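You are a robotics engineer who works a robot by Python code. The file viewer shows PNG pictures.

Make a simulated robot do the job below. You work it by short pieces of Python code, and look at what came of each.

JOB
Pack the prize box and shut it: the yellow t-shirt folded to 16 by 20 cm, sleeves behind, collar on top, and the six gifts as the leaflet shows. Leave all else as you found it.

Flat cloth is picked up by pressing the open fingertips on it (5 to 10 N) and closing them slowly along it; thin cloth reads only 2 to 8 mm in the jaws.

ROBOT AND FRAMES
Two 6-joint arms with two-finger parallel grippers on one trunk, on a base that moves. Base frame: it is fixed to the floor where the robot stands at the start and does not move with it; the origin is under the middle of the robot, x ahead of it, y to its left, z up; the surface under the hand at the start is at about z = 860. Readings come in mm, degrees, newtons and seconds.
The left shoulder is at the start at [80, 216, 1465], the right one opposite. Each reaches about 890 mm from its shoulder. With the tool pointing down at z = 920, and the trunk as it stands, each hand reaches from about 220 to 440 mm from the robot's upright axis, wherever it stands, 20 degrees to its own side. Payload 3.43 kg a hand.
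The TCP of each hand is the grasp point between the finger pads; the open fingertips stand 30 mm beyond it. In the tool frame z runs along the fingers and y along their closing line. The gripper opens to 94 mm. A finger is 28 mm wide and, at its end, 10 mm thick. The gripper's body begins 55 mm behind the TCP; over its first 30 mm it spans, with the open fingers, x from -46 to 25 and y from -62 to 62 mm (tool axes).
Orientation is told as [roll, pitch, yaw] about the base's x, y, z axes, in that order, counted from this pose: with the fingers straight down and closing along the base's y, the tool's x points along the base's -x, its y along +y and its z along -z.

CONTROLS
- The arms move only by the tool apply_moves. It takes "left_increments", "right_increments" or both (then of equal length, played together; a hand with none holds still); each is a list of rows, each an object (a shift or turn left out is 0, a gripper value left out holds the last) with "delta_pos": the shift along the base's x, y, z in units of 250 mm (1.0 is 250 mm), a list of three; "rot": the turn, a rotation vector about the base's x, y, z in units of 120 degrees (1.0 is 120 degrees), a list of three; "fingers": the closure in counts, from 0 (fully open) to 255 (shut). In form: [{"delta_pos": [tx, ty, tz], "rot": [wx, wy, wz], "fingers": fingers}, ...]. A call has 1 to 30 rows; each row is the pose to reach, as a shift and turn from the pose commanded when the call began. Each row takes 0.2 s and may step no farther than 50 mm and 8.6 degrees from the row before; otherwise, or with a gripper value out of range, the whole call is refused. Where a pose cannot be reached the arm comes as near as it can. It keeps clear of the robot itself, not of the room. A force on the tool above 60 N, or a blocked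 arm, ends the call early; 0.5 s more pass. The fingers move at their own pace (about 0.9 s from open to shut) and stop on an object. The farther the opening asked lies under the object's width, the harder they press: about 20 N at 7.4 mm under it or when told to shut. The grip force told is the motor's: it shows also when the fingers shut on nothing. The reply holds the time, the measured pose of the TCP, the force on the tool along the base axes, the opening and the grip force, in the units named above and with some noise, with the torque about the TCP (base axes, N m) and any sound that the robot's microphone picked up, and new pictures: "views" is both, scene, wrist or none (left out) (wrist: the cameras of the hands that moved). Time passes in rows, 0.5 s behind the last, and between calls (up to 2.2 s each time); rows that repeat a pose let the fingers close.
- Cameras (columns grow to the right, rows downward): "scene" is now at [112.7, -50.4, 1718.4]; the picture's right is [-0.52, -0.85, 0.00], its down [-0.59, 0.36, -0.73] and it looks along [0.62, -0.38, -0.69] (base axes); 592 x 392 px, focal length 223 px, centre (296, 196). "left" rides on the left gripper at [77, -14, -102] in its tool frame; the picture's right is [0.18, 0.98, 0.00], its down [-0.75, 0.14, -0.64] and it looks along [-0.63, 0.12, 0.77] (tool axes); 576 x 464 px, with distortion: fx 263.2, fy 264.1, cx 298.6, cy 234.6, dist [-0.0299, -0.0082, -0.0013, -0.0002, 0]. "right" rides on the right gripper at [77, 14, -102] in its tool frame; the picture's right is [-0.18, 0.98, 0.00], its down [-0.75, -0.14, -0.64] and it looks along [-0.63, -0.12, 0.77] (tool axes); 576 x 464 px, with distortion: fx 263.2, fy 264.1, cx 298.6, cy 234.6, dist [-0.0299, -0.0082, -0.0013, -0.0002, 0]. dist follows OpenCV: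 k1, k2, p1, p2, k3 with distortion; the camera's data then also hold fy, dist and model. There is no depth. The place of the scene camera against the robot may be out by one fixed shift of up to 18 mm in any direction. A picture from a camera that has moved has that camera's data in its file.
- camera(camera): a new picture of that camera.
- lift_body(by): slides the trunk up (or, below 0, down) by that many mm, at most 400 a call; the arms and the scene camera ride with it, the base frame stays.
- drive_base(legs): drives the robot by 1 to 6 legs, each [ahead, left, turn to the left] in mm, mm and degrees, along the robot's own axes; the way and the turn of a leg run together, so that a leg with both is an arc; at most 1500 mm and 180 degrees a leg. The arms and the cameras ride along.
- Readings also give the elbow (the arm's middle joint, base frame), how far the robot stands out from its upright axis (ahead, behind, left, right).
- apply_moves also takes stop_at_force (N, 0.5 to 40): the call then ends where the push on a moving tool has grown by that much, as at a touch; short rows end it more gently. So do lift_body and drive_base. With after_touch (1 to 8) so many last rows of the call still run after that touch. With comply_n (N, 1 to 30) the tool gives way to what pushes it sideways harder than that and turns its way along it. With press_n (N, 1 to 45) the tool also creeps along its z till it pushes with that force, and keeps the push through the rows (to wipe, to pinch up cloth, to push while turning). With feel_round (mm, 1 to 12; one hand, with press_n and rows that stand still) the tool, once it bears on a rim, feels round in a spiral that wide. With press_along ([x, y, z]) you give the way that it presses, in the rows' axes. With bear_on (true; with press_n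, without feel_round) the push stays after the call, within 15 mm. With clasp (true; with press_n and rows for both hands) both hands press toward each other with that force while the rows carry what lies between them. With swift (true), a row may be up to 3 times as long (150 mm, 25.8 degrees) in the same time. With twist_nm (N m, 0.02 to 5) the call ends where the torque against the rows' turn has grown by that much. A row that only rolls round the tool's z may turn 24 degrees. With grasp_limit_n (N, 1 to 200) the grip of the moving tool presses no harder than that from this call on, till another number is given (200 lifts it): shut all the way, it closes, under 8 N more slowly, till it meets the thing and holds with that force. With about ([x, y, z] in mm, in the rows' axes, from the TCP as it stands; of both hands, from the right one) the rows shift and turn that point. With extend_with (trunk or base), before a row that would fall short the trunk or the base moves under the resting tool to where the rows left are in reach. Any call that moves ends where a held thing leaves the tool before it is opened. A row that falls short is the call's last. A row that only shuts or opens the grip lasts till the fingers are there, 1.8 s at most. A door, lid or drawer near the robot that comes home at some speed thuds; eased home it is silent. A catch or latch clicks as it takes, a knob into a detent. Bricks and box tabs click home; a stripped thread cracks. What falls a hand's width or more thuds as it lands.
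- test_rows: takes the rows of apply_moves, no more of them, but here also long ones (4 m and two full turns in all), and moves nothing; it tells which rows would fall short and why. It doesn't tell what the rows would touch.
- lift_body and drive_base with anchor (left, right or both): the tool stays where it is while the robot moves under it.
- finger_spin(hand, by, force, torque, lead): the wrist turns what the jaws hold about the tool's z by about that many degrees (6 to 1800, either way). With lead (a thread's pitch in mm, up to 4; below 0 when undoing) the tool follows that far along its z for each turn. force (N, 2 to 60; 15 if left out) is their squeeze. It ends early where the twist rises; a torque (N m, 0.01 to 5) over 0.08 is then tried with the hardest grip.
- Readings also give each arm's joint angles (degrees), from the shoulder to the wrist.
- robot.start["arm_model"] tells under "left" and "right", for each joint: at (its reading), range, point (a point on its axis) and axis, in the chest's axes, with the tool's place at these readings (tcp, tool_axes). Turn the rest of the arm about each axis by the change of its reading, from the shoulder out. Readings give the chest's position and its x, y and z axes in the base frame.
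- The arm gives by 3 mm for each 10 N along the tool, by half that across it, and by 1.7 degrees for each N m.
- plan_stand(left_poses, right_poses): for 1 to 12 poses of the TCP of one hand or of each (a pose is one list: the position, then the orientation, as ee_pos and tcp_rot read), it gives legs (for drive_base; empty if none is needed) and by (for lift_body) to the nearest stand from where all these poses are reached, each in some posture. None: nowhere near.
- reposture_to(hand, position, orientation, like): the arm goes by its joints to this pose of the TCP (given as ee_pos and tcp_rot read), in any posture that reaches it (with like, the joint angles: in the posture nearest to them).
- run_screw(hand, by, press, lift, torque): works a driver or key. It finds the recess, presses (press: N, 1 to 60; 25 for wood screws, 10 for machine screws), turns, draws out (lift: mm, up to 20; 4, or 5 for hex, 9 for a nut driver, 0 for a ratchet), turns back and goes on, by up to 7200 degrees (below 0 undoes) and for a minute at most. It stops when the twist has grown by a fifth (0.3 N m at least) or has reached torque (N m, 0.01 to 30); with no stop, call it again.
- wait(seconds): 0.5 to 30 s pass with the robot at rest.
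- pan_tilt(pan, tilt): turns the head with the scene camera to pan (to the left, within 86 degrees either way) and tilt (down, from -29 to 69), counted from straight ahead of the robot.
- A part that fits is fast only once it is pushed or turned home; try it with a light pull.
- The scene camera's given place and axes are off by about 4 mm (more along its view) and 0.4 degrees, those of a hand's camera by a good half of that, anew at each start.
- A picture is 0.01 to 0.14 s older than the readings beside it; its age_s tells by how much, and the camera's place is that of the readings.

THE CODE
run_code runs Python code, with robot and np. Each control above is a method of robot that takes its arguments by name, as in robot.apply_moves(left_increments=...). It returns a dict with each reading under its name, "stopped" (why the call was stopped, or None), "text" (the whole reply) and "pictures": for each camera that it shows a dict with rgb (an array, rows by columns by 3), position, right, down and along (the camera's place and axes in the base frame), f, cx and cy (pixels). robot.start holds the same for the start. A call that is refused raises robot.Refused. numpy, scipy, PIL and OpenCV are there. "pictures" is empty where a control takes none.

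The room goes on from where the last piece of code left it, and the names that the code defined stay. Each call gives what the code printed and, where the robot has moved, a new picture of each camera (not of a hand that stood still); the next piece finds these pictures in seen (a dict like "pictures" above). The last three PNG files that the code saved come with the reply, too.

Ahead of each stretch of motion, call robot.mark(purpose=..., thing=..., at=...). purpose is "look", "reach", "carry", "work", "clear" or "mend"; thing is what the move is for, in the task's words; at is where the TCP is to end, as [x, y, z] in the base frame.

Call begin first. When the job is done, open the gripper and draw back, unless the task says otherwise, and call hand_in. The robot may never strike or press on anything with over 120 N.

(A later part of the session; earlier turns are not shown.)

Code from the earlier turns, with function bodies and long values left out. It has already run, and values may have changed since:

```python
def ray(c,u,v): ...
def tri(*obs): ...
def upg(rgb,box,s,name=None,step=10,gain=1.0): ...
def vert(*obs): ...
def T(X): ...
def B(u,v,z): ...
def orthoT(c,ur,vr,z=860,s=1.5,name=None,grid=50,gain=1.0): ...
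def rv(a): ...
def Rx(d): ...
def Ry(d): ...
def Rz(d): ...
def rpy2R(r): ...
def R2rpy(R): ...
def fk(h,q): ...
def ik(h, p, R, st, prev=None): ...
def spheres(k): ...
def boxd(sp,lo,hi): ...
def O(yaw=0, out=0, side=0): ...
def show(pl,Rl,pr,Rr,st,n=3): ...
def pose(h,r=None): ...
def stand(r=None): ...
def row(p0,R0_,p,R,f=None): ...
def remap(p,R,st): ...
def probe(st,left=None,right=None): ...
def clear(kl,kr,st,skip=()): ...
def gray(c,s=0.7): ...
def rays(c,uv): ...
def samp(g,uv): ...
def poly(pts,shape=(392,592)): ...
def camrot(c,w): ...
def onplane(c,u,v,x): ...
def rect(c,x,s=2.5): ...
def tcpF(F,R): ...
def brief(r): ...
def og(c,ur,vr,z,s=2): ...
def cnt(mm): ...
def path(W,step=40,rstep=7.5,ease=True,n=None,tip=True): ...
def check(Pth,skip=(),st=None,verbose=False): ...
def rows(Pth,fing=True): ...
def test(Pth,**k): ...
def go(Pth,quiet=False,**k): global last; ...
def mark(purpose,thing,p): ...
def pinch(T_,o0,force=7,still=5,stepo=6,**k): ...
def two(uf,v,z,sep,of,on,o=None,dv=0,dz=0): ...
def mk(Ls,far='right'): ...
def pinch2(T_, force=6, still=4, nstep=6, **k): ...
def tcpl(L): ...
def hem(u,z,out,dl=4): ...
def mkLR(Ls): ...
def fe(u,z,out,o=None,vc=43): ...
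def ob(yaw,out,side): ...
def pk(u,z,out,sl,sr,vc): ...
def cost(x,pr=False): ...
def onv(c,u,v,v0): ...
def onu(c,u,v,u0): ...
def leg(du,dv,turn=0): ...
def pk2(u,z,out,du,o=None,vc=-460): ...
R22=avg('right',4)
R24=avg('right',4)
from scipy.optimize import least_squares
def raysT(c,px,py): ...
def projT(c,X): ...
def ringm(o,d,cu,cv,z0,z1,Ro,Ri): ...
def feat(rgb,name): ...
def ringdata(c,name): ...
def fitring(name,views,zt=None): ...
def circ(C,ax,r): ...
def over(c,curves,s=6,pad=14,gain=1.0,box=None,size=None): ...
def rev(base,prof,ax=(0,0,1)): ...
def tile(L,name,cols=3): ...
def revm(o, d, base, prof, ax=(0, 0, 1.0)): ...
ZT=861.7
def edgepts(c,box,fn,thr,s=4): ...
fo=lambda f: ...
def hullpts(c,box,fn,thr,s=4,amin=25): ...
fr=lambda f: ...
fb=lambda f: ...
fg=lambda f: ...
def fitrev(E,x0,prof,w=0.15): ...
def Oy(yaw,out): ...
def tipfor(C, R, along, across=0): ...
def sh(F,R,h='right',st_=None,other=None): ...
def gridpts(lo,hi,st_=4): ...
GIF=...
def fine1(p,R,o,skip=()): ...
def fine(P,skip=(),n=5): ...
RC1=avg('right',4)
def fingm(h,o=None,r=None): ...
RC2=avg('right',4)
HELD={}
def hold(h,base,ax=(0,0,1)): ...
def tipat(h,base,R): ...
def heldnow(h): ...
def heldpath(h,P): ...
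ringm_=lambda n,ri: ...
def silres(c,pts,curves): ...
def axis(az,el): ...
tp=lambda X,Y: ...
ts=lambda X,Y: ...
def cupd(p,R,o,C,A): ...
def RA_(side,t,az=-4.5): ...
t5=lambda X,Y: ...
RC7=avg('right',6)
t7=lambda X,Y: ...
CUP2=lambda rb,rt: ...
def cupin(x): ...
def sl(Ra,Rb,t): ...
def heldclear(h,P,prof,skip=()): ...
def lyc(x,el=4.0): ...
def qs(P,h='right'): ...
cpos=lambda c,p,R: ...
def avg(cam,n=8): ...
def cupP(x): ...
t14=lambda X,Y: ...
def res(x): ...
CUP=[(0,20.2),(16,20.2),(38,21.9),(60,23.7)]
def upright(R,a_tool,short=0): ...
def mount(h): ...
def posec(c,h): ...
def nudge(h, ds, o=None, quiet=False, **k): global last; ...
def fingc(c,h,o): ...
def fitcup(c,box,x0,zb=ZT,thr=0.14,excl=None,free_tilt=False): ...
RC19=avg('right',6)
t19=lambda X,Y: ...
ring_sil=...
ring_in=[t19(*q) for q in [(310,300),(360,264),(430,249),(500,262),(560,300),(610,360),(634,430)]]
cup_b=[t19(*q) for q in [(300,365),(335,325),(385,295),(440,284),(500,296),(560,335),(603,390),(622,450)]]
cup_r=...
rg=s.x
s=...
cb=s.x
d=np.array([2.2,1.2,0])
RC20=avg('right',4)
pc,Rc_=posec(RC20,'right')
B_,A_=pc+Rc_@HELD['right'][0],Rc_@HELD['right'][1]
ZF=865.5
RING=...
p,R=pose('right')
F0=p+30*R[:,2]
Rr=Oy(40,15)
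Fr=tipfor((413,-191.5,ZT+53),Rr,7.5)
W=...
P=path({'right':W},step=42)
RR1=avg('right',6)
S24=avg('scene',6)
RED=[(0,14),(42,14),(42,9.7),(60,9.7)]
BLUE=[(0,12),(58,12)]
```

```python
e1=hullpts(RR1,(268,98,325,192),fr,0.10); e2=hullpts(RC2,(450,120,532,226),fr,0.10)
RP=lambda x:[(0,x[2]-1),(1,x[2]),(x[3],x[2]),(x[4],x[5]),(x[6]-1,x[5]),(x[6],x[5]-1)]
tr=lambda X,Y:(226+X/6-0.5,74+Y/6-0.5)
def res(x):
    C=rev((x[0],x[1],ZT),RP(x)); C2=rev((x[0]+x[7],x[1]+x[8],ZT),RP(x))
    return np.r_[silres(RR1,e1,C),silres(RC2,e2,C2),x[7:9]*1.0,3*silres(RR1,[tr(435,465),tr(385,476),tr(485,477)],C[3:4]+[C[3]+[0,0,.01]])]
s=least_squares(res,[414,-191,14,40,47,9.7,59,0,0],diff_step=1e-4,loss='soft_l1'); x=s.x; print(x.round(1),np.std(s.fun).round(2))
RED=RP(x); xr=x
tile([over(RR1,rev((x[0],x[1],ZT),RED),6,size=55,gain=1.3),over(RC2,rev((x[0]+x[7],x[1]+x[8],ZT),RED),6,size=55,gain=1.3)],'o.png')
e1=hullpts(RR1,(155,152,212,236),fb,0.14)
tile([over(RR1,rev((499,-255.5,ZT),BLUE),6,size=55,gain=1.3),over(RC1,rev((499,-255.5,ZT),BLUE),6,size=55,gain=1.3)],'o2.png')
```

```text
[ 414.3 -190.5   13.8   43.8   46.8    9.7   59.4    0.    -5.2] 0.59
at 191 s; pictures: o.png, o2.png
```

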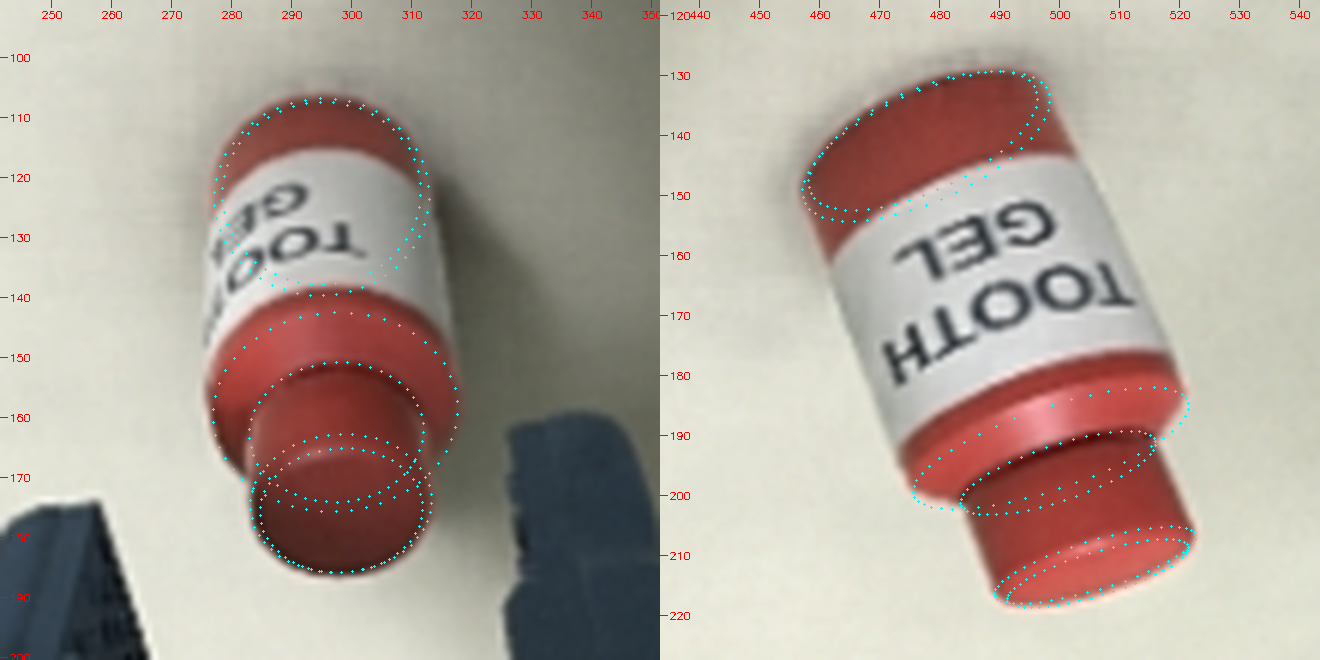

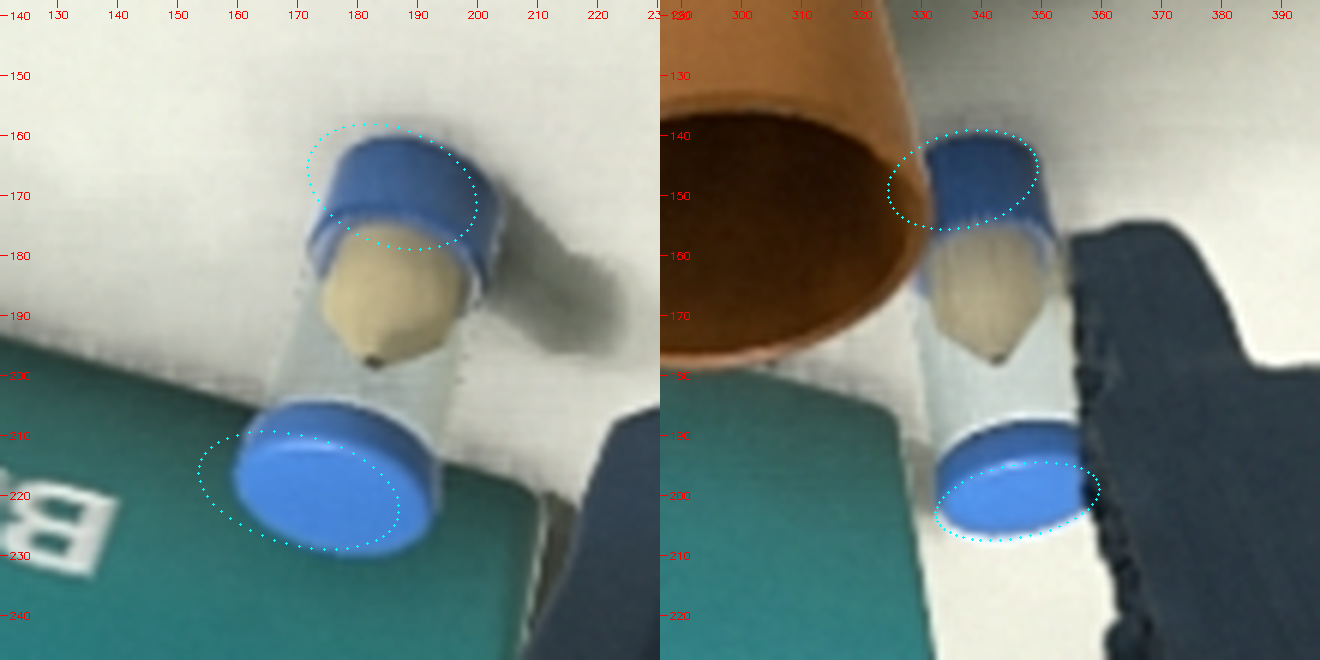

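```python
Rr=Oy(40,13); Cr=np.array([413.6,-189.7,ZT]); Fr=tipfor(Cr+[0,0,54],Rr,5.3)
GIF['red']=[413.6,-189.7,14,ZT+44]; GIF['redcap']=[413.6,-189.7,9.8,ZT+59.5]; GIF['blue']=[499,-251.5,12,ZT+58]
P=path({'right':[(Fr-14*Rr[:,2],Rr,32),(Fr,Rr,29)]},step=16); fine(P,n=3)
P['right']+=tcpl([(Fr,Rr,29),(Fr,Rr,0)])
go(P,grasp_limit_n=10)
RR2=avg('right',6)
tile([over(RR2,rev((xr[0],xr[1],ZT),RED),6,size=62,gain=1.3)],'o.png')
```

```text
fine right [('red', (3.6, 3)), ('redcap', (4.7, 3)), ('floor', (45.4, 3))]
t=192.9 stopped=None stand=[ 120.5 -217.4    9.4 1464.4]
 left: tcp [641.7 129.8 988.4] tip [650.4 129.8 959.7] rpyT [  0.2 -16.9  -0.3] F [0.8, 0.7, 0.5] open 59.6 grip 0.0 q [6.4, 13.9, 0.0, 94.2, 4.5, -91.8, -15.6]
 right: tcp [ 409.4 -192.8  939.9] tip [ 414.6 -188.4  910.7] rpyT [  0.  -13.2  40. ] F [1.9, 0.1, 0.0] open 19.2 grip 8.9 q [-44.9, -18.6, 0.0, 120.7, -3.3, -89.3, 14.2]
 right joints allow a turn about the tool's z of: [150.0, -180.0]
at 193 s; pictures: scene, right, o.png
```

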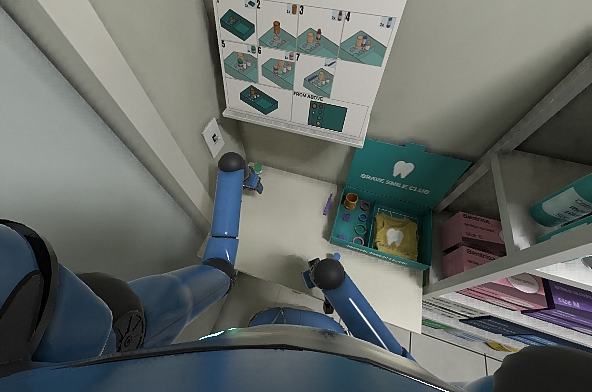

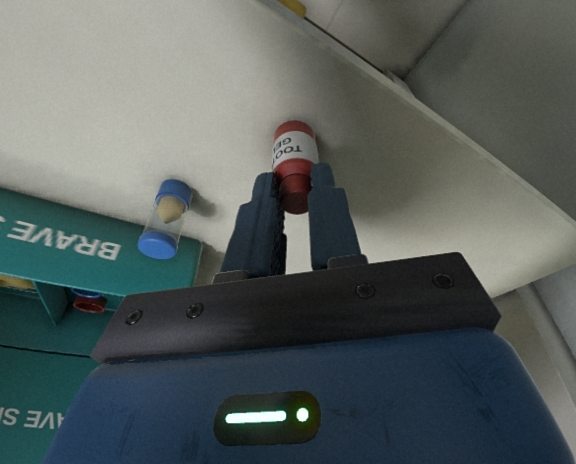

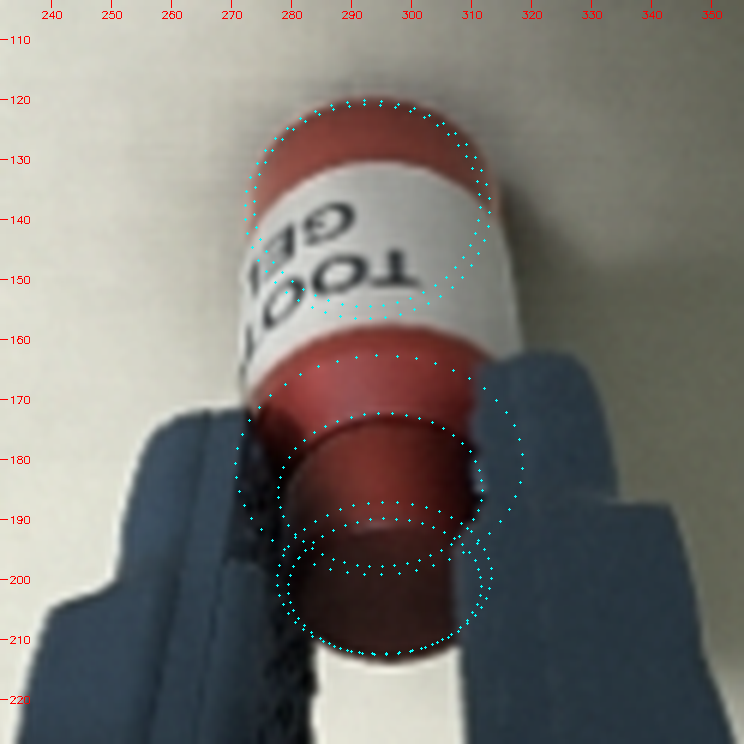

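```python
def holdc(h,c,base,ax=(0,0,1.)):
    pc,Rc_=posec(c,h); HELD[h]=(Rc_.T@(np.asarray(base,float)-pc),Rc_.T@np.asarray(ax,float)); print('held',HELD[h][0].round(1),HELD[h][1].round(3))
def heldc(h,c):
    pc,Rc_=posec(c,h); return pc+Rc_@HELD[h][0],Rc_@HELD[h][1]
holdc('right',RR2,(xr[0]-0.3,xr[1]+0.1,ZT))
GIF.pop('red'); GIF.pop('redcap')
Rr0=Oy(0,13)
W=[((415,-191,895),Rr),((440,-203,942),Oy(36,15)),((520,-243,957),Oy(24,17)),((600,-285,950),Oy(12,16)),((700,-317,915),Oy(2,14)),((750,-322,892),Rr0),((763.5,-322.5,886),Rr0)]
P=path({'right':[(tipat('right',w,R_),R_,0) for w,R_ in W]},step=34)
test(P); fine({'right':[(p_,R_,19.2) for p_,R_,o in P['right']]}); heldclear('right',P,RED); heldpath('right',P)
fine({'right':tcpl([(tipat('right',(764,-322,ZF),Rr0),Rr0,27)])})
```

```text
held [14.  -1.3 76.7] [-0.228 -0.    -0.974]
rows 15 margins {'right': (np.float64(11.1), 6, [-18.0, -6.0, 0.0, 127.0, -3.0, -104.0, 8.0])} jump 9 [('r-lid2', (6, 14)), ('r-lid1', (7, 14)), ('r-lid3', (31, 14)), ('l-switch', (50, 0))]
every row is in reach
 fine right [('lid', (9.3, 14)), ('back', (12.6, 14)), ('cup', (19.8, 14)), ('div', (24.8, 14)), ('rwall', (47.7, 14))]
 held [('back', (15.1, 14)), ('front', (19.5, 7)), ('floor', (19.7, 0)), ('div', (19.7, 14)), ('cup', (25.6, 13))]
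 held base [[414, -191, 882], [420, -193, 914], [438, -202, 941], [467, -216, 951], [497, -231, 956], [527, -247, 957], [556, -263, 955], [585, -278, 952], [615, -291, 947], [644, -302, 938], [673, -311, 927], [702, -317, 914], [731, -321, 901], [753, -322, 891], [764, -322, 886]]
 fine right [('lid', (6.9, 0)), ('cup', (7.6, 0)), ('back', (11.8, 0)), ('div', (11.8, 0)), ('Rred', (33.0, 0))]
at 193 s; pictures: scene
```

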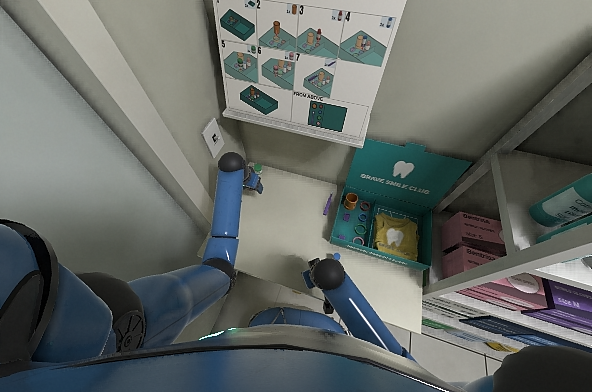

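```python
mark('carry','red tooth gel',tipat('right',(764,-322,ZF),Rr0)-30*Rr0[:,2])
go(P)
RR3=avg('right',6); B_,A_=heldc('right',RR3); print(B_,A_)
ringm_=lambda n,ri:rev((RING[n][0],RING[n][1],0),[(878,RING[n][2]),(878,ri),(ZF,RING[n][2])])
tile([over(RR3,rev(B_,RED,A_)[1:2]+rev(B_,RED,A_)[-1:]+ringm_('red',15.7),8,box=(240,90,360,220),gain=2.0)],'o.png')
```

```text
t=196.4 stopped=None stand=[ 120.4 -217.4    9.4 1464.4]
 left: tcp [641.6 129.7 988.4] tip [650.3 129.7 959.7] rpyT [  0.2 -16.9  -0.3] F [0.4, 1.0, 0.6] open 59.6 grip 0.0 q [6.4, 13.9, 0.0, 94.2, 4.5, -91.8, -15.6]
 right: tcp [ 760.2 -321.9  964.6] tip [ 767.  -321.8  935.4] rpyT [  0.2 -13.   -0.1] F [1.7, 0.5, -0.6] open 19.2 grip 10.2 q [-1.4, 21.8, 0.0, 79.0, -2.3, -87.9, 11.0]
 right joints allow a turn about the tool's z of: [160.0, -180.0]
[ 764.83088056 -321.95944394  886.57080763] [ 0.00252666 -0.00373305  1.00004921]
at 196 s; pictures: scene, right, o.png
```

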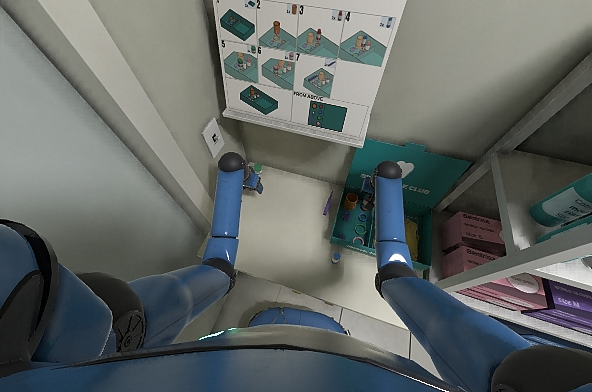

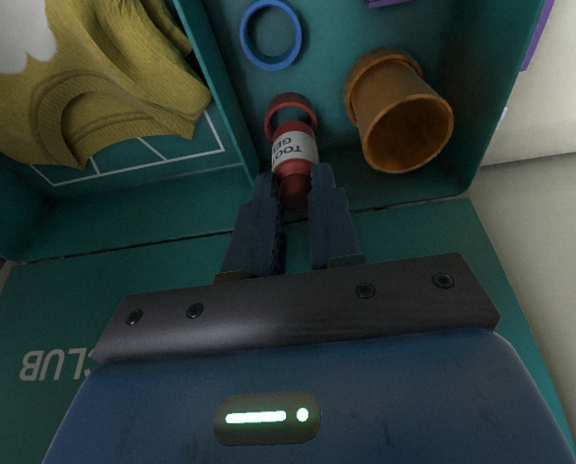

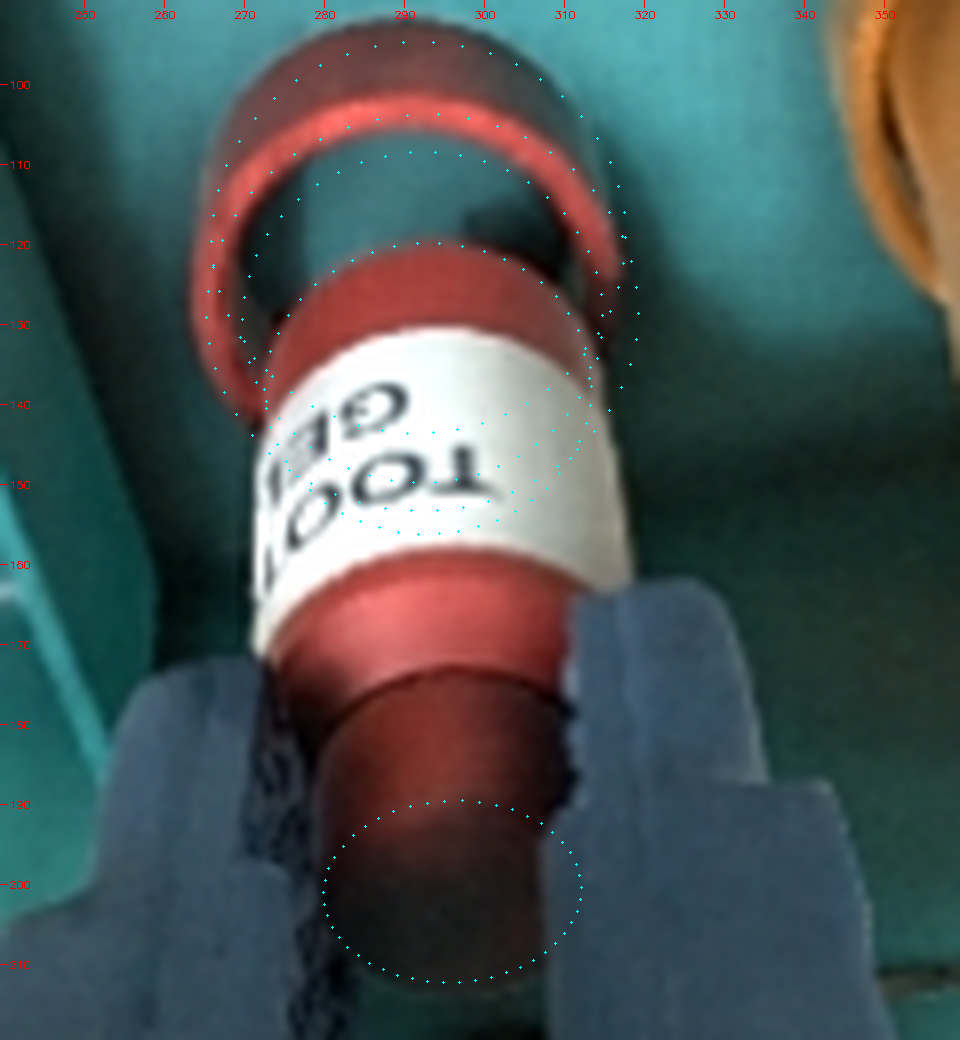

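```python
def fitR(c,sil,top_out,top_in,x0):
    def res(x): return np.r_[silres(c,sil,rev((x[0],x[1],0),[(ZF,x[2]),(x[4],x[2])])),silres(c,top_out,rev((x[0],x[1],0),[(x[4],x[2]),(x[4]+.01,x[2])])),silres(c,top_in,rev((x[0],x[1],0),[(x[4],x[3]),(x[4]+.01,x[3])]))]
    s=least_squares(res,list(x0)+[879],diff_step=1e-5); print('ring',s.x.round(1),np.std(s.fun).round(2)); return s.x
t3=lambda X,Y:(240+X/8-0.5,90+Y/8-0.5)
f3=lambda L:[t3(*q) for q in L]
xr_=fitR(RR3,f3([(190,300),(200,210),(235,120),(300,55),(410,20),(500,45),(570,105),(605,190),(619,290),(205,370)]),f3([(225,195),(280,135),(340,105),(410,92),(490,108),(560,160),(605,230)]),f3([(228,290),(245,215),(310,155),(410,129),(500,155),(560,210),(585,270),(240,350)]),[762,-323,18.8,15.7])
print(xr_[:2]-B_[:2]); print(fitring('blue',[RR3]),fitring('red',[RC19]),fitring('red',[RC20]),fitring('red',[R22,R24,RC19,RC20,RC7]))
```

```text
ring [ 762.1 -323.    18.4   15.6  877.7] 0.36
[-2.70468582 -1.01175177]
None (array([ 764.8, -322.5,  877.3,   18.8,   15.3]), 1, 0.13) (array([ 764.8, -322.4,  877.6,   18.7,   15.3]), 1, 0.13) (array([ 765. , -322.1,  873.9,   19.5,   15. ]), 5, 0.27)
at 196 s; pictures: none, as the robot has not moved
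```

```python
d=np.array([-2.4,-1.0,0])
nudge('right',[d+[0,0,-3],d+[0,0,-8],d+[0,0,-13],d+[0,0,-18],d+[0,0,-21],d+[0,0,-22.5]],stop_at_force=5)
RR4=avg('right',4); B_,A_=heldc('right',RR4); print(B_,A_)
tile([over(RR4,rev(B_,RED,A_)[-1:],6,box=(235,90,365,225),gain=2.0)],'o.png')
```

```text
t=198.4 stopped=stopped in row 6 (right hand): the force on the tool changed by as much as was asked; the commanded pose now lies on the row's line, as far along as the tool got stand=[ 120.4 -217.4    9.4 1464.3]
 left: tcp [641.6 129.8 988.3] tip [650.3 129.8 959.6] rpyT [  0.2 -16.9  -0.3] F [-0.3, 2.1, 1.2] open 59.6 grip 0.2 q [6.4, 13.9, 0.0, 94.2, 4.5, -91.8, -15.6]
 right: tcp [ 757.3 -322.5  943.8] tip [ 764.  -322.4  914.6] rpyT [  0.1 -13.   -0.1] F [1.7, 1.5, 1.1] open 19.2 grip 9.6 q [-1.5, 21.2, 0.0, 76.2, -2.4, -84.6, 11.2]
 right joints allow a turn about the tool's z of: [160.0, -180.0]
 stopped in row 6 (right hand): the force on the tool changed by as much as was asked; the commanded pose now lies on the row's line, as far along as the tool got
[ 761.79724135 -322.4389569   865.68917866] [ 0.0035365  -0.00279712  0.99994749]
at 198 s; pictures: scene, right, o.png
```

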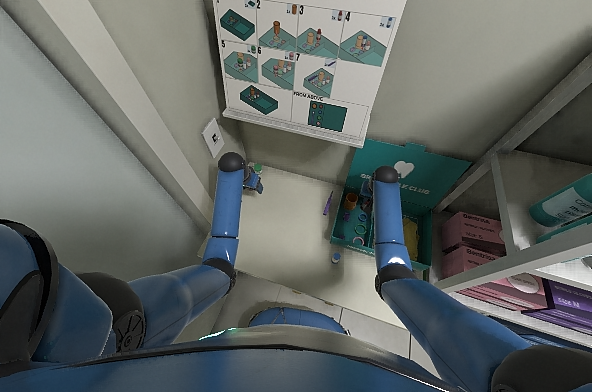

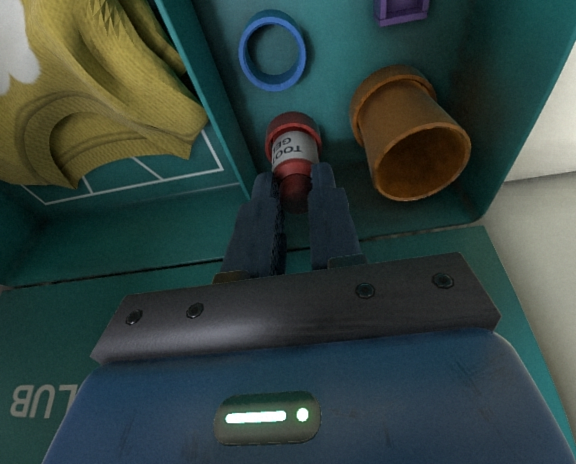

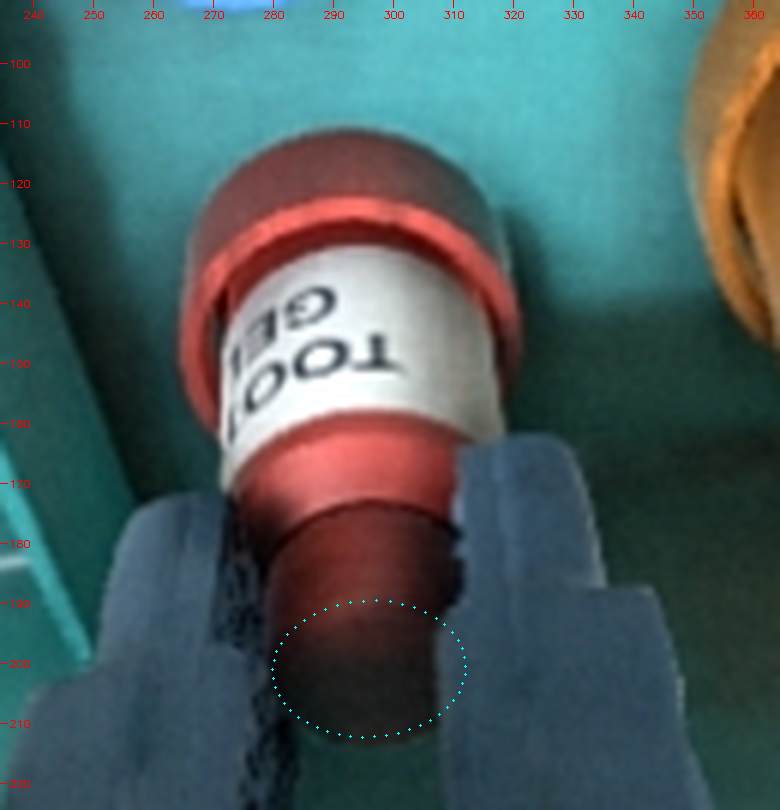

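```python
GIF['red']=[763.5,-322,14,ZF+44]; GIF['redcap']=[763.5,-322,9.8,ZF+59.5]
p,R=pose('right'); F0=p+30*R[:,2]
Rb=Oy(0,13); Fb=tipfor((499,-251.5,ZT+53),Rb,12)
W=[(F0-22*R[:,2],R,28),((700,-312,958),Rb,32),((580,-278,964),Oy(0,15),38),((505,-254,950),Rb,38),(Fb-36*Rb[:,2],Rb,38)]
P=path({'right':W},step=42)
P['right']=[(p,R,28)]+P['right']
test(P); fine(P); print([(p_+30*R_[:,2]).round().tolist() for p_,R_,o in P['right']])
mark('reach','blue timer',Fb-30*Rb[:,2])
go(P)
RB1=avg('right',6)
e1=hullpts(RB1,(260,85,335,200),fb,0.15)
s=least_squares(lambda x:silres(RB1,e1,rev((x[0],x[1],ZT),[(0,x[2]-.7),(.7,x[2]),(x[3]-.7,x[2]),(x[3],x[2]-.7)])),[499,-252,12,57],diff_step=1e-5,loss='soft_l1'); xb=s.x; print(xb.round(1),np.std(s.fun).round(2))
tile([over(RB1,rev((xb[0],xb[1],ZT),[(0,xb[2]),(xb[3],xb[2])]),6,size=62,gain=1.2)],'o.png')
```

```text
rows 10 margins {'right': (np.float64(14.4), 7, [-23.0, -9.0, 0.0, 121.0, -7.0, -101.0, 31.0])} jump 10 [('r-lid1', (7, 0)), ('r-lid2', (8, 0)), ('r-lid3', (38, 1)), ('l-switch', (51, 9))]
every row is in reach
 fine right [('red', (3.6, 0)), ('redcap', (3.8, 0)), ('cup', (9.2, 0)), ('div', (9.6, 0)), ('lid', (9.9, 0))]
[[764.0, -322.0, 915.0], [758.0, -322.0, 938.0], [722.0, -317.0, 954.0], [683.0, -308.0, 960.0], [645.0, -298.0, 962.0], [607.0, -286.0, 964.0], [569.0, -274.0, 964.0], [530.0, -262.0, 958.0], [503.0, -253.0, 949.0], [494.0, -252.0, 938.0]]
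t=201.1 stopped=None stand=[ 120.6 -217.5    9.4 1464.4]
 left: tcp [641.7 129.7 988.4] tip [650.4 129.7 959.7] rpyT [  0.2 -16.9  -0.3] F [1.0, 1.9, 2.5] open 59.6 grip 0.0 q [6.4, 13.9, 0.0, 94.2, 4.5, -91.8, -15.6]
 right: tcp [ 487.  -251.6  966.6] tip [ 493.8 -251.5  937.4] rpyT [ -0.  -13.2   0.4] F [1.8, 1.3, 0.7] open 37.2 grip 0.1 q [-29.2, -13.9, 0.0, 121.8, -8.2, -97.5, 36.6]
 right joints allow a turn about the tool's z of: [130.0, -200.0]
[ 498.8 -251.7   10.9   59.3] 0.65
at 201 s; pictures: scene, right, o.png
```

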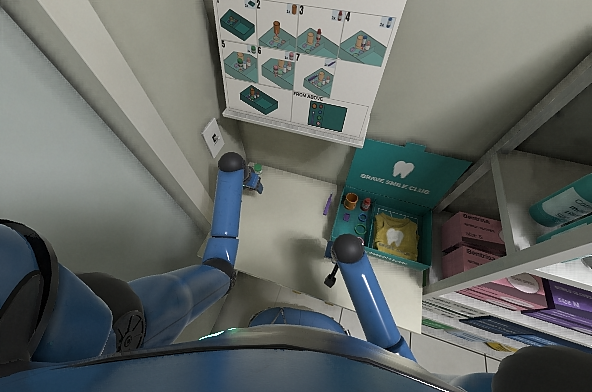

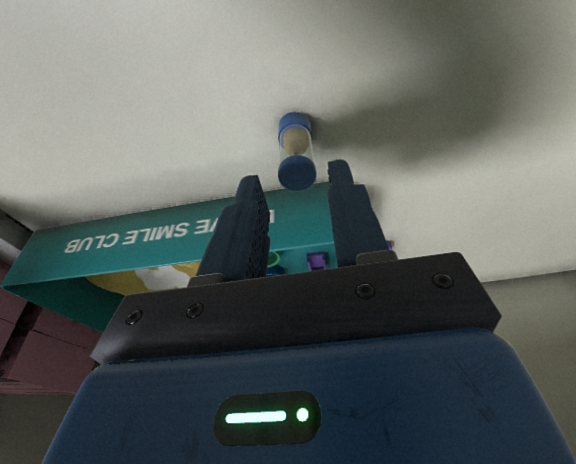

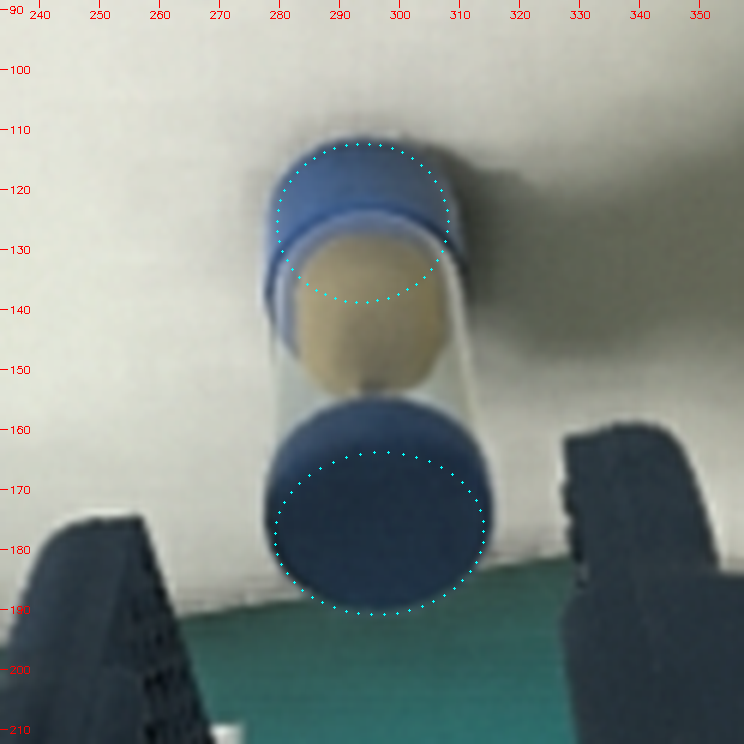

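```python
Fb=tipfor((499.3,-250.6,ZT+53),Rb,11.5)
P=path({'right':[(Fb-14*Rb[:,2],Rb,35),(Fb,Rb,33)]},step=16); fine(P,n=3)
P['right']+=tcpl([(Fb,Rb,33),(Fb,Rb,0)])
go(P,grasp_limit_n=10)
RB2=avg('right',6); BLUE=[(0,12),(58,12)]
tile([over(RB2,rev((xb[0],xb[1],ZT),BLUE),6,size=62,gain=1.3)],'o.png')
```

```text
fine right [('blue', (3.6, 3)), ('floor', (38.3, 3)), ('left', (41.6, 3))]
t=203.4 stopped=None stand=[ 120.5 -217.4    9.4 1464.4]
 left: tcp [641.6 129.8 988.4] tip [650.3 129.8 959.7] rpyT [  0.2 -16.9  -0.3] F [1.1, 2.0, 2.5] open 59.6 grip 0.1 q [6.4, 13.9, 0.0, 94.2, 4.5, -91.8, -15.6]
 right: tcp [ 494.9 -250.2  932.8] tip [ 501.7 -250.2  903.6] rpyT [ -0.  -13.1  -0.1] F [2.2, 1.2, 0.2] open 24.0 grip 8.7 q [-28.3, -13.4, 0.0, 115.3, -8.0, -91.5, 37.1]
 right joints allow a turn about the tool's z of: [130.0, -210.0]
at 203 s; pictures: scene, right, o.png
```

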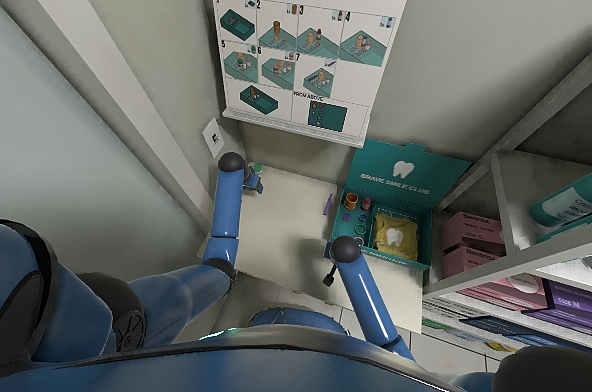

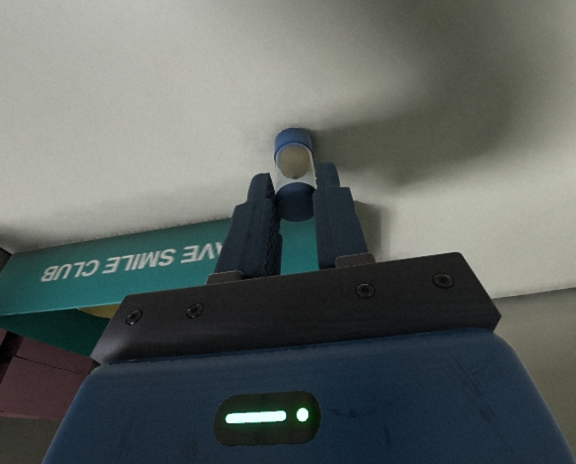

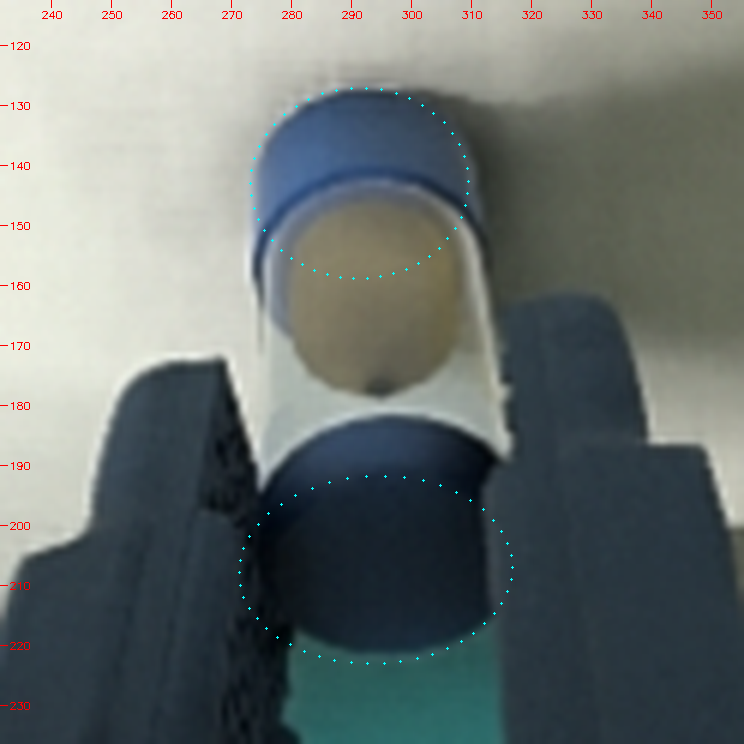

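```python
holdc('right',RB2,(xb[0]+0.2,xb[1]+0.6,ZT)); GIF.pop('blue')
W=[((500,-253,900),Rb),((516,-262,945),Oy(0,15)),((565,-283,955),Oy(0,17)),((635,-310,932),Oy(0,15)),((692,-322,897),Rb),((706,-322.8,885),Rb)]
P=path({'right':[(tipat('right',w,R_),R_,0) for w,R_ in W]},step=33)
test(P); fine({'right':[(p_,R_,24) for p_,R_,o in P['right']]}); heldclear('right',P,BLUE)
fine({'right':tcpl([(tipat('right',(707,-322.8,ZF),Rb),Rb,31)])})
mark('carry','blue timer',tipat('right',(707,-322.8,ZF),Rb)-30*Rb[:,2])
go(P)
RB3=avg('right',6); B_,A_=heldc('right',RB3); print(B_,A_)
tile([over(RB3,rev(B_,BLUE,A_)+rev((706.5,-322.8,0),[(ZF,16.7),(878,16.7),(878,13.7)]),8,box=(240,90,360,225),gain=2.0)],'o.png')
```

```text
held [12.8 -1.9 69.9] [-0.226  0.001 -0.974]
rows 11 margins {'right': (np.float64(10.4), 2, [-26.0, -10.0, 0.0, 127.0, -9.0, -105.0, 33.0])} jump 8 [('l-switch', (51, 10)), ('l-wallL', (59, 0)), ('r-lid1', (62, 10)), ('r-lid2', (63, 10))]
every row is in reach
 fine right [('div', (17.5, 10)), ('cup', (27.4, 10)), ('redcap', (32.4, 10)), ('red', (34.5, 10)), ('left', (41.9, 0))]
 held [('front', (18.8, 4)), ('floor', (18.9, 0)), ('div', (21.2, 10)), ('red', (31.5, 10)), ('redcap', (35.7, 10))]
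 fine right [('div', (9.6, 0)), ('cup', (21.1, 0)), ('Rblue', (26.1, 0)), ('red', (27.9, 0)), ('redcap', (32.1, 0))]
t=206.0 stopped=None stand=[ 120.6 -217.4    9.4 1464.4]
 left: tcp [641.7 129.8 988.3] tip [650.4 129.8 959.6] rpyT [  0.2 -16.9  -0.3] F [1.7, 2.4, 2.4] open 59.6 grip 0.1 q [6.4, 13.9, 0.0, 94.2, 4.5, -91.8, -15.6]
 right: tcp [ 703.3 -321.6  955.9] tip [ 710.  -321.6  926.7] rpyT [  0.1 -12.9  -0.2] F [1.5, 0.8, 0.7] open 24.0 grip 8.1 q [-3.0, 12.5, 0.0, 90.8, -2.7, -90.7, 12.5]
 right joints allow a turn about the tool's z of: [160.0, -180.0]
[ 707.16230342 -322.25894376  884.82399591] [ 0.0035136  -0.00154802  1.00003116]
at 206 s; pictures: scene, right, o.png
```

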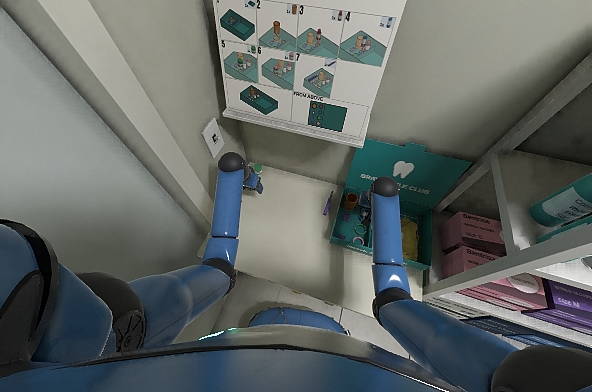

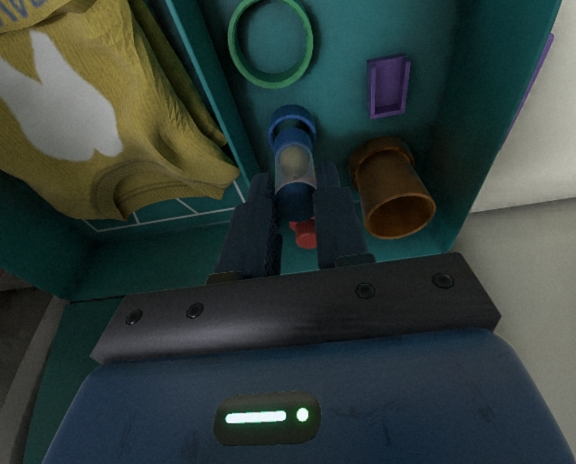

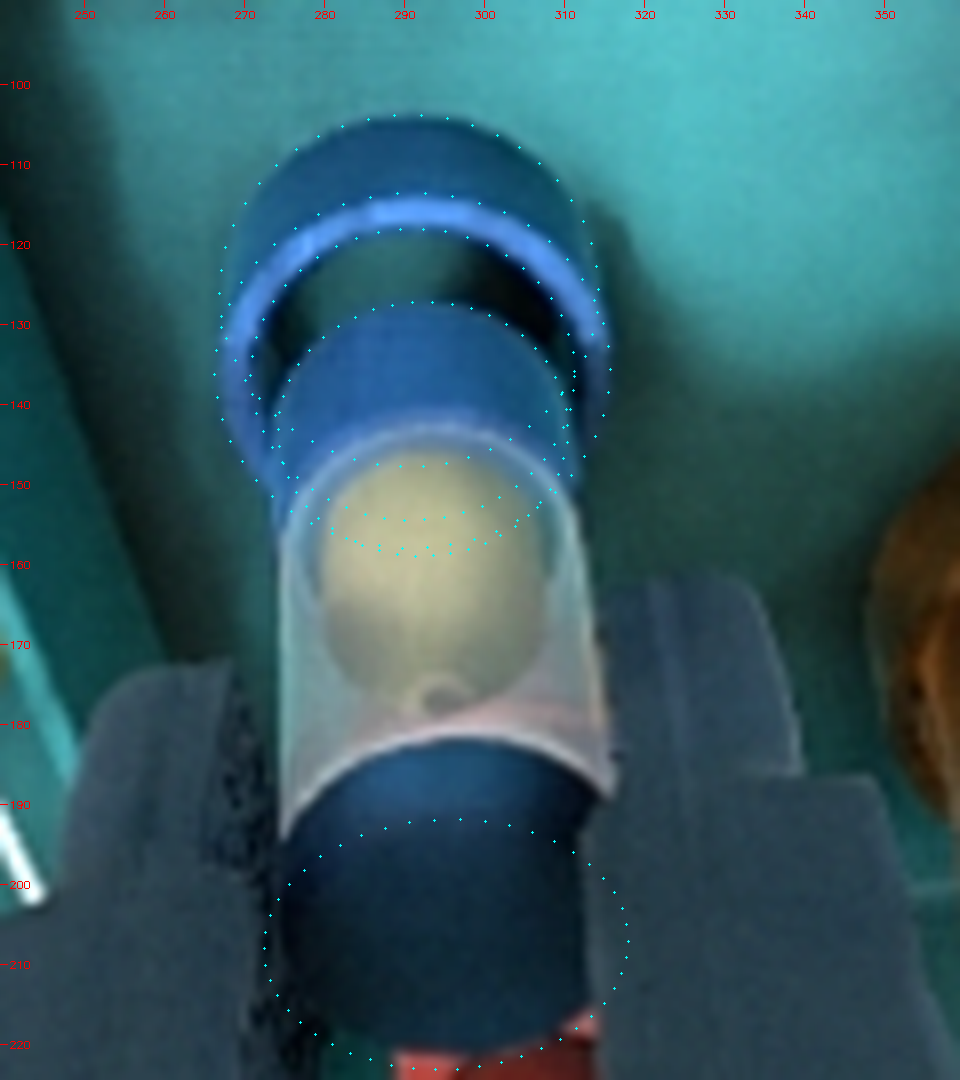

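```python
d=np.array([-0.5,-0.4,0])
nudge('right',[d+[0,0,-4],d+[0,0,-9],d+[0,0,-14],d+[0,0,-18],d+[0,0,-20.5]],stop_at_force=5)
RB4=avg('right',4); B_,A_=heldc('right',RB4); print(B_,A_)
tile([over(RB4,rev(B_,BLUE,A_)[-1:]+rev((762,-323,ZF),RED),6,box=(235,105,365,275),gain=2.0)],'o.png')
st=stand()
print('green pick / place for the left hand')
for dz in (0,-60,-100):
    s_=(st[0],st[1],st[2],st[3]+dz); print('dz',dz)
    for t in (18,26):
        R=Oy(0,t); sh(tipfor((798,185,ZT+32),R,9),R,'left',s_,(np.array([450,-430,1000.]),O(0,15)))
        R=Oy(-90,t); sh(tipfor((653,-322,ZF+32),R,9),R,'left',s_,(np.array([430,-470,1000.]),O(0,15)))
        R=Oy(-90,t); sh(tipfor((653,-220,ZF+32+85),R,9),R,'left',s_,(np.array([430,-470,1000.]),O(0,15)))
```

```text
t=207.2 stopped=None stand=[ 120.6 -217.4    9.4 1464.4]
 left: tcp [641.8 129.8 988.4] tip [650.5 129.8 959.7] rpyT [  0.2 -16.9  -0.3] F [1.6, 2.3, 2.3] open 59.6 grip 0.0 q [6.4, 13.9, 0.0, 94.2, 4.5, -91.8, -15.6]
 right: tcp [ 702.7 -321.8  936.8] tip [ 709.4 -321.8  907.6] rpyT [  0.1 -12.9  -0.2] F [2.6, 0.7, 3.0] open 24.0 grip 8.9 q [-3.0, 12.1, 0.0, 87.9, -2.7, -87.4, 12.7]
 right joints allow a turn about the tool's z of: [160.0, -180.0]
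[ 706.57346421 -322.38817129  865.56506391] [ 0.00210144 -0.0018438   1.00002945]
green pick / place for the left hand
dz 0
[801. 185. 885.] l [  8.  53.  13.   7. -49. -21.] mg -3 D 690| r [ 14. -30. 139.   1. -94.  -4.] mg 8 D 312| [('l-wallL', 4), ('l-switch', 8), ('l-back', 29)]
[ 653. -325.  889.] l [-37.  36.  45.  17. -74. -66.] mg 14 D 656| r [ 30. -32. 140.   5. -93. -19.] mg 7 D 307| [('r-chest', 10), ('r-post', 63), ('l-lid1', 66)]
[ 653. -223.  974.] l [-27.  27.  77.  17. -98. -69.] mg 17 D 579| r [ 30. -32. 140.   5. -93. -19.] mg 7 D 307| [('r-chest', 10), ('l-ledge', 19), ('r-post', 63)]
[802. 185. 886.] l [  9.  41.  33.  10. -50. -23.] mg 6 D 673| r [ 14. -30. 139.   1. -94.  -4.] mg 8 D 312| [('l-wallL', 4), ('l-switch', 8), ('l-back', 33)]
[ 653. -326.  889.] l [-35.  34.  48.  25. -71. -71.] mg 16 D 652| r [ 30. -32. 140.   5. -93. -19.] mg 7 D 307| [('r-chest', 10), ('r-post', 63), ('l-lid1', 66)]
[ 653. -224.  974.] l [-24.  25.  77.  25. -95. -71.] mg 20 D 577| r [ 30. -32. 140.   5. -93. -19.] mg 7 D 307| [('r-chest', 10), ('l-ledge', 26), ('r-post', 63)]
dz -60
[801. 185. 885.] l [  8.  44.  42.   6. -69. -19.] mg 11 D 661| r [  14.  -26.  148.    1. -107.   -4.] mg -1 D 263| [('l-wallL', 4), ('l-switch', 8), ('l-back', 29)]
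[ 653. -325.  889.] l [-37.  34.  60.  16. -86. -62.] mg 29 D 626| r [  30.  -28.  149.    5. -106.  -18.] mg -2 D 256| [('r-chest', 21), ('r-post', 63), ('l-lid1', 66)]
[ 653. -223.  974.] l [ -27.   29.   84.   18. -107.  -66.] mg 8 D 554| r [  30.  -28.  149.    5. -106.  -18.] mg -2 D 256| [('l-ledge', 19), ('r-chest', 21), ('r-post', 63)]
[802. 185. 886.] l [  9.  37.  53.   9. -65. -20.] mg 21 D 642| r [  14.  -26.  148.    1. -107.   -4.] mg -1 D 263| [('l-wallL', 4), ('l-switch', 8), ('l-back', 33)]
[ 653. -326.  889.] l [-35.  32.  62.  24. -83. -65.] mg 32 D 620| r [  30.  -28.  149.    5. -106.  -18.] mg -2 D 256| [('r-chest', 21), ('r-post', 63), ('l-lid1', 66)]
[ 653. -224.  974.] l [ -24.   27.   85.   26. -104.  -67.] mg 11 D 551| r [  30.  -28.  149.    5. -106.  -18.] mg -2 D 256| [('r-chest', 21), ('l-ledge', 26), ('r-post', 63)]
dz -100
[801. 185. 885.] l [  8.  42.  52.   5. -77. -18.] mg 20 D 644| r [  14.  -21.  153.    1. -117.   -4.] mg -6 D 233| [('l-wallL', 4), ('l-switch', 8), ('l-back', 29)]
[ 653. -325.  889.] l [-37.  34.  67.  16. -93. -60.] mg 22 D 609| r [  30.  -24.  155.    6. -117.  -17.] mg -8 D 225| [('r-chest', 37), ('r-post', 63), ('l-lid1', 66)]
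[ 653. -223.  974.] l [ -27.   31.   88.   19. -113.  -64.] mg 2 D 540| r [  30.  -24.  155.    6. -117.  -17.] mg -8 D 225| [('l-ledge', 19), ('r-chest', 37), ('r-post', 63)]
[802. 185. 886.] l [  9.  36.  61.   8. -73. -19.] mg 30 D 624| r [  14.  -21.  153.    1. -117.   -4.] mg -6 D 233| [('l-wallL', 4), ('l-switch', 8), ('l-back', 33)]
[ 653. -326.  889.] l [-35.  32.  69.  23. -89. -63.] mg 26 D 602| r [  30.  -24.  155.    6. -117.  -17.] mg -8 D 225| [('r-chest', 37), ('r-post', 63), ('l-lid1', 66)]
[ 653. -224.  974.] l [ -24.   29.   89.   27. -109.  -64.] mg 6 D 536| r [  30.  -24.  155.    6. -117.  -17.] mg -8 D 225| [('l-ledge', 26), ('r-chest', 37), ('r-post', 63)]
at 207 s; pictures: scene, right, o.png
```

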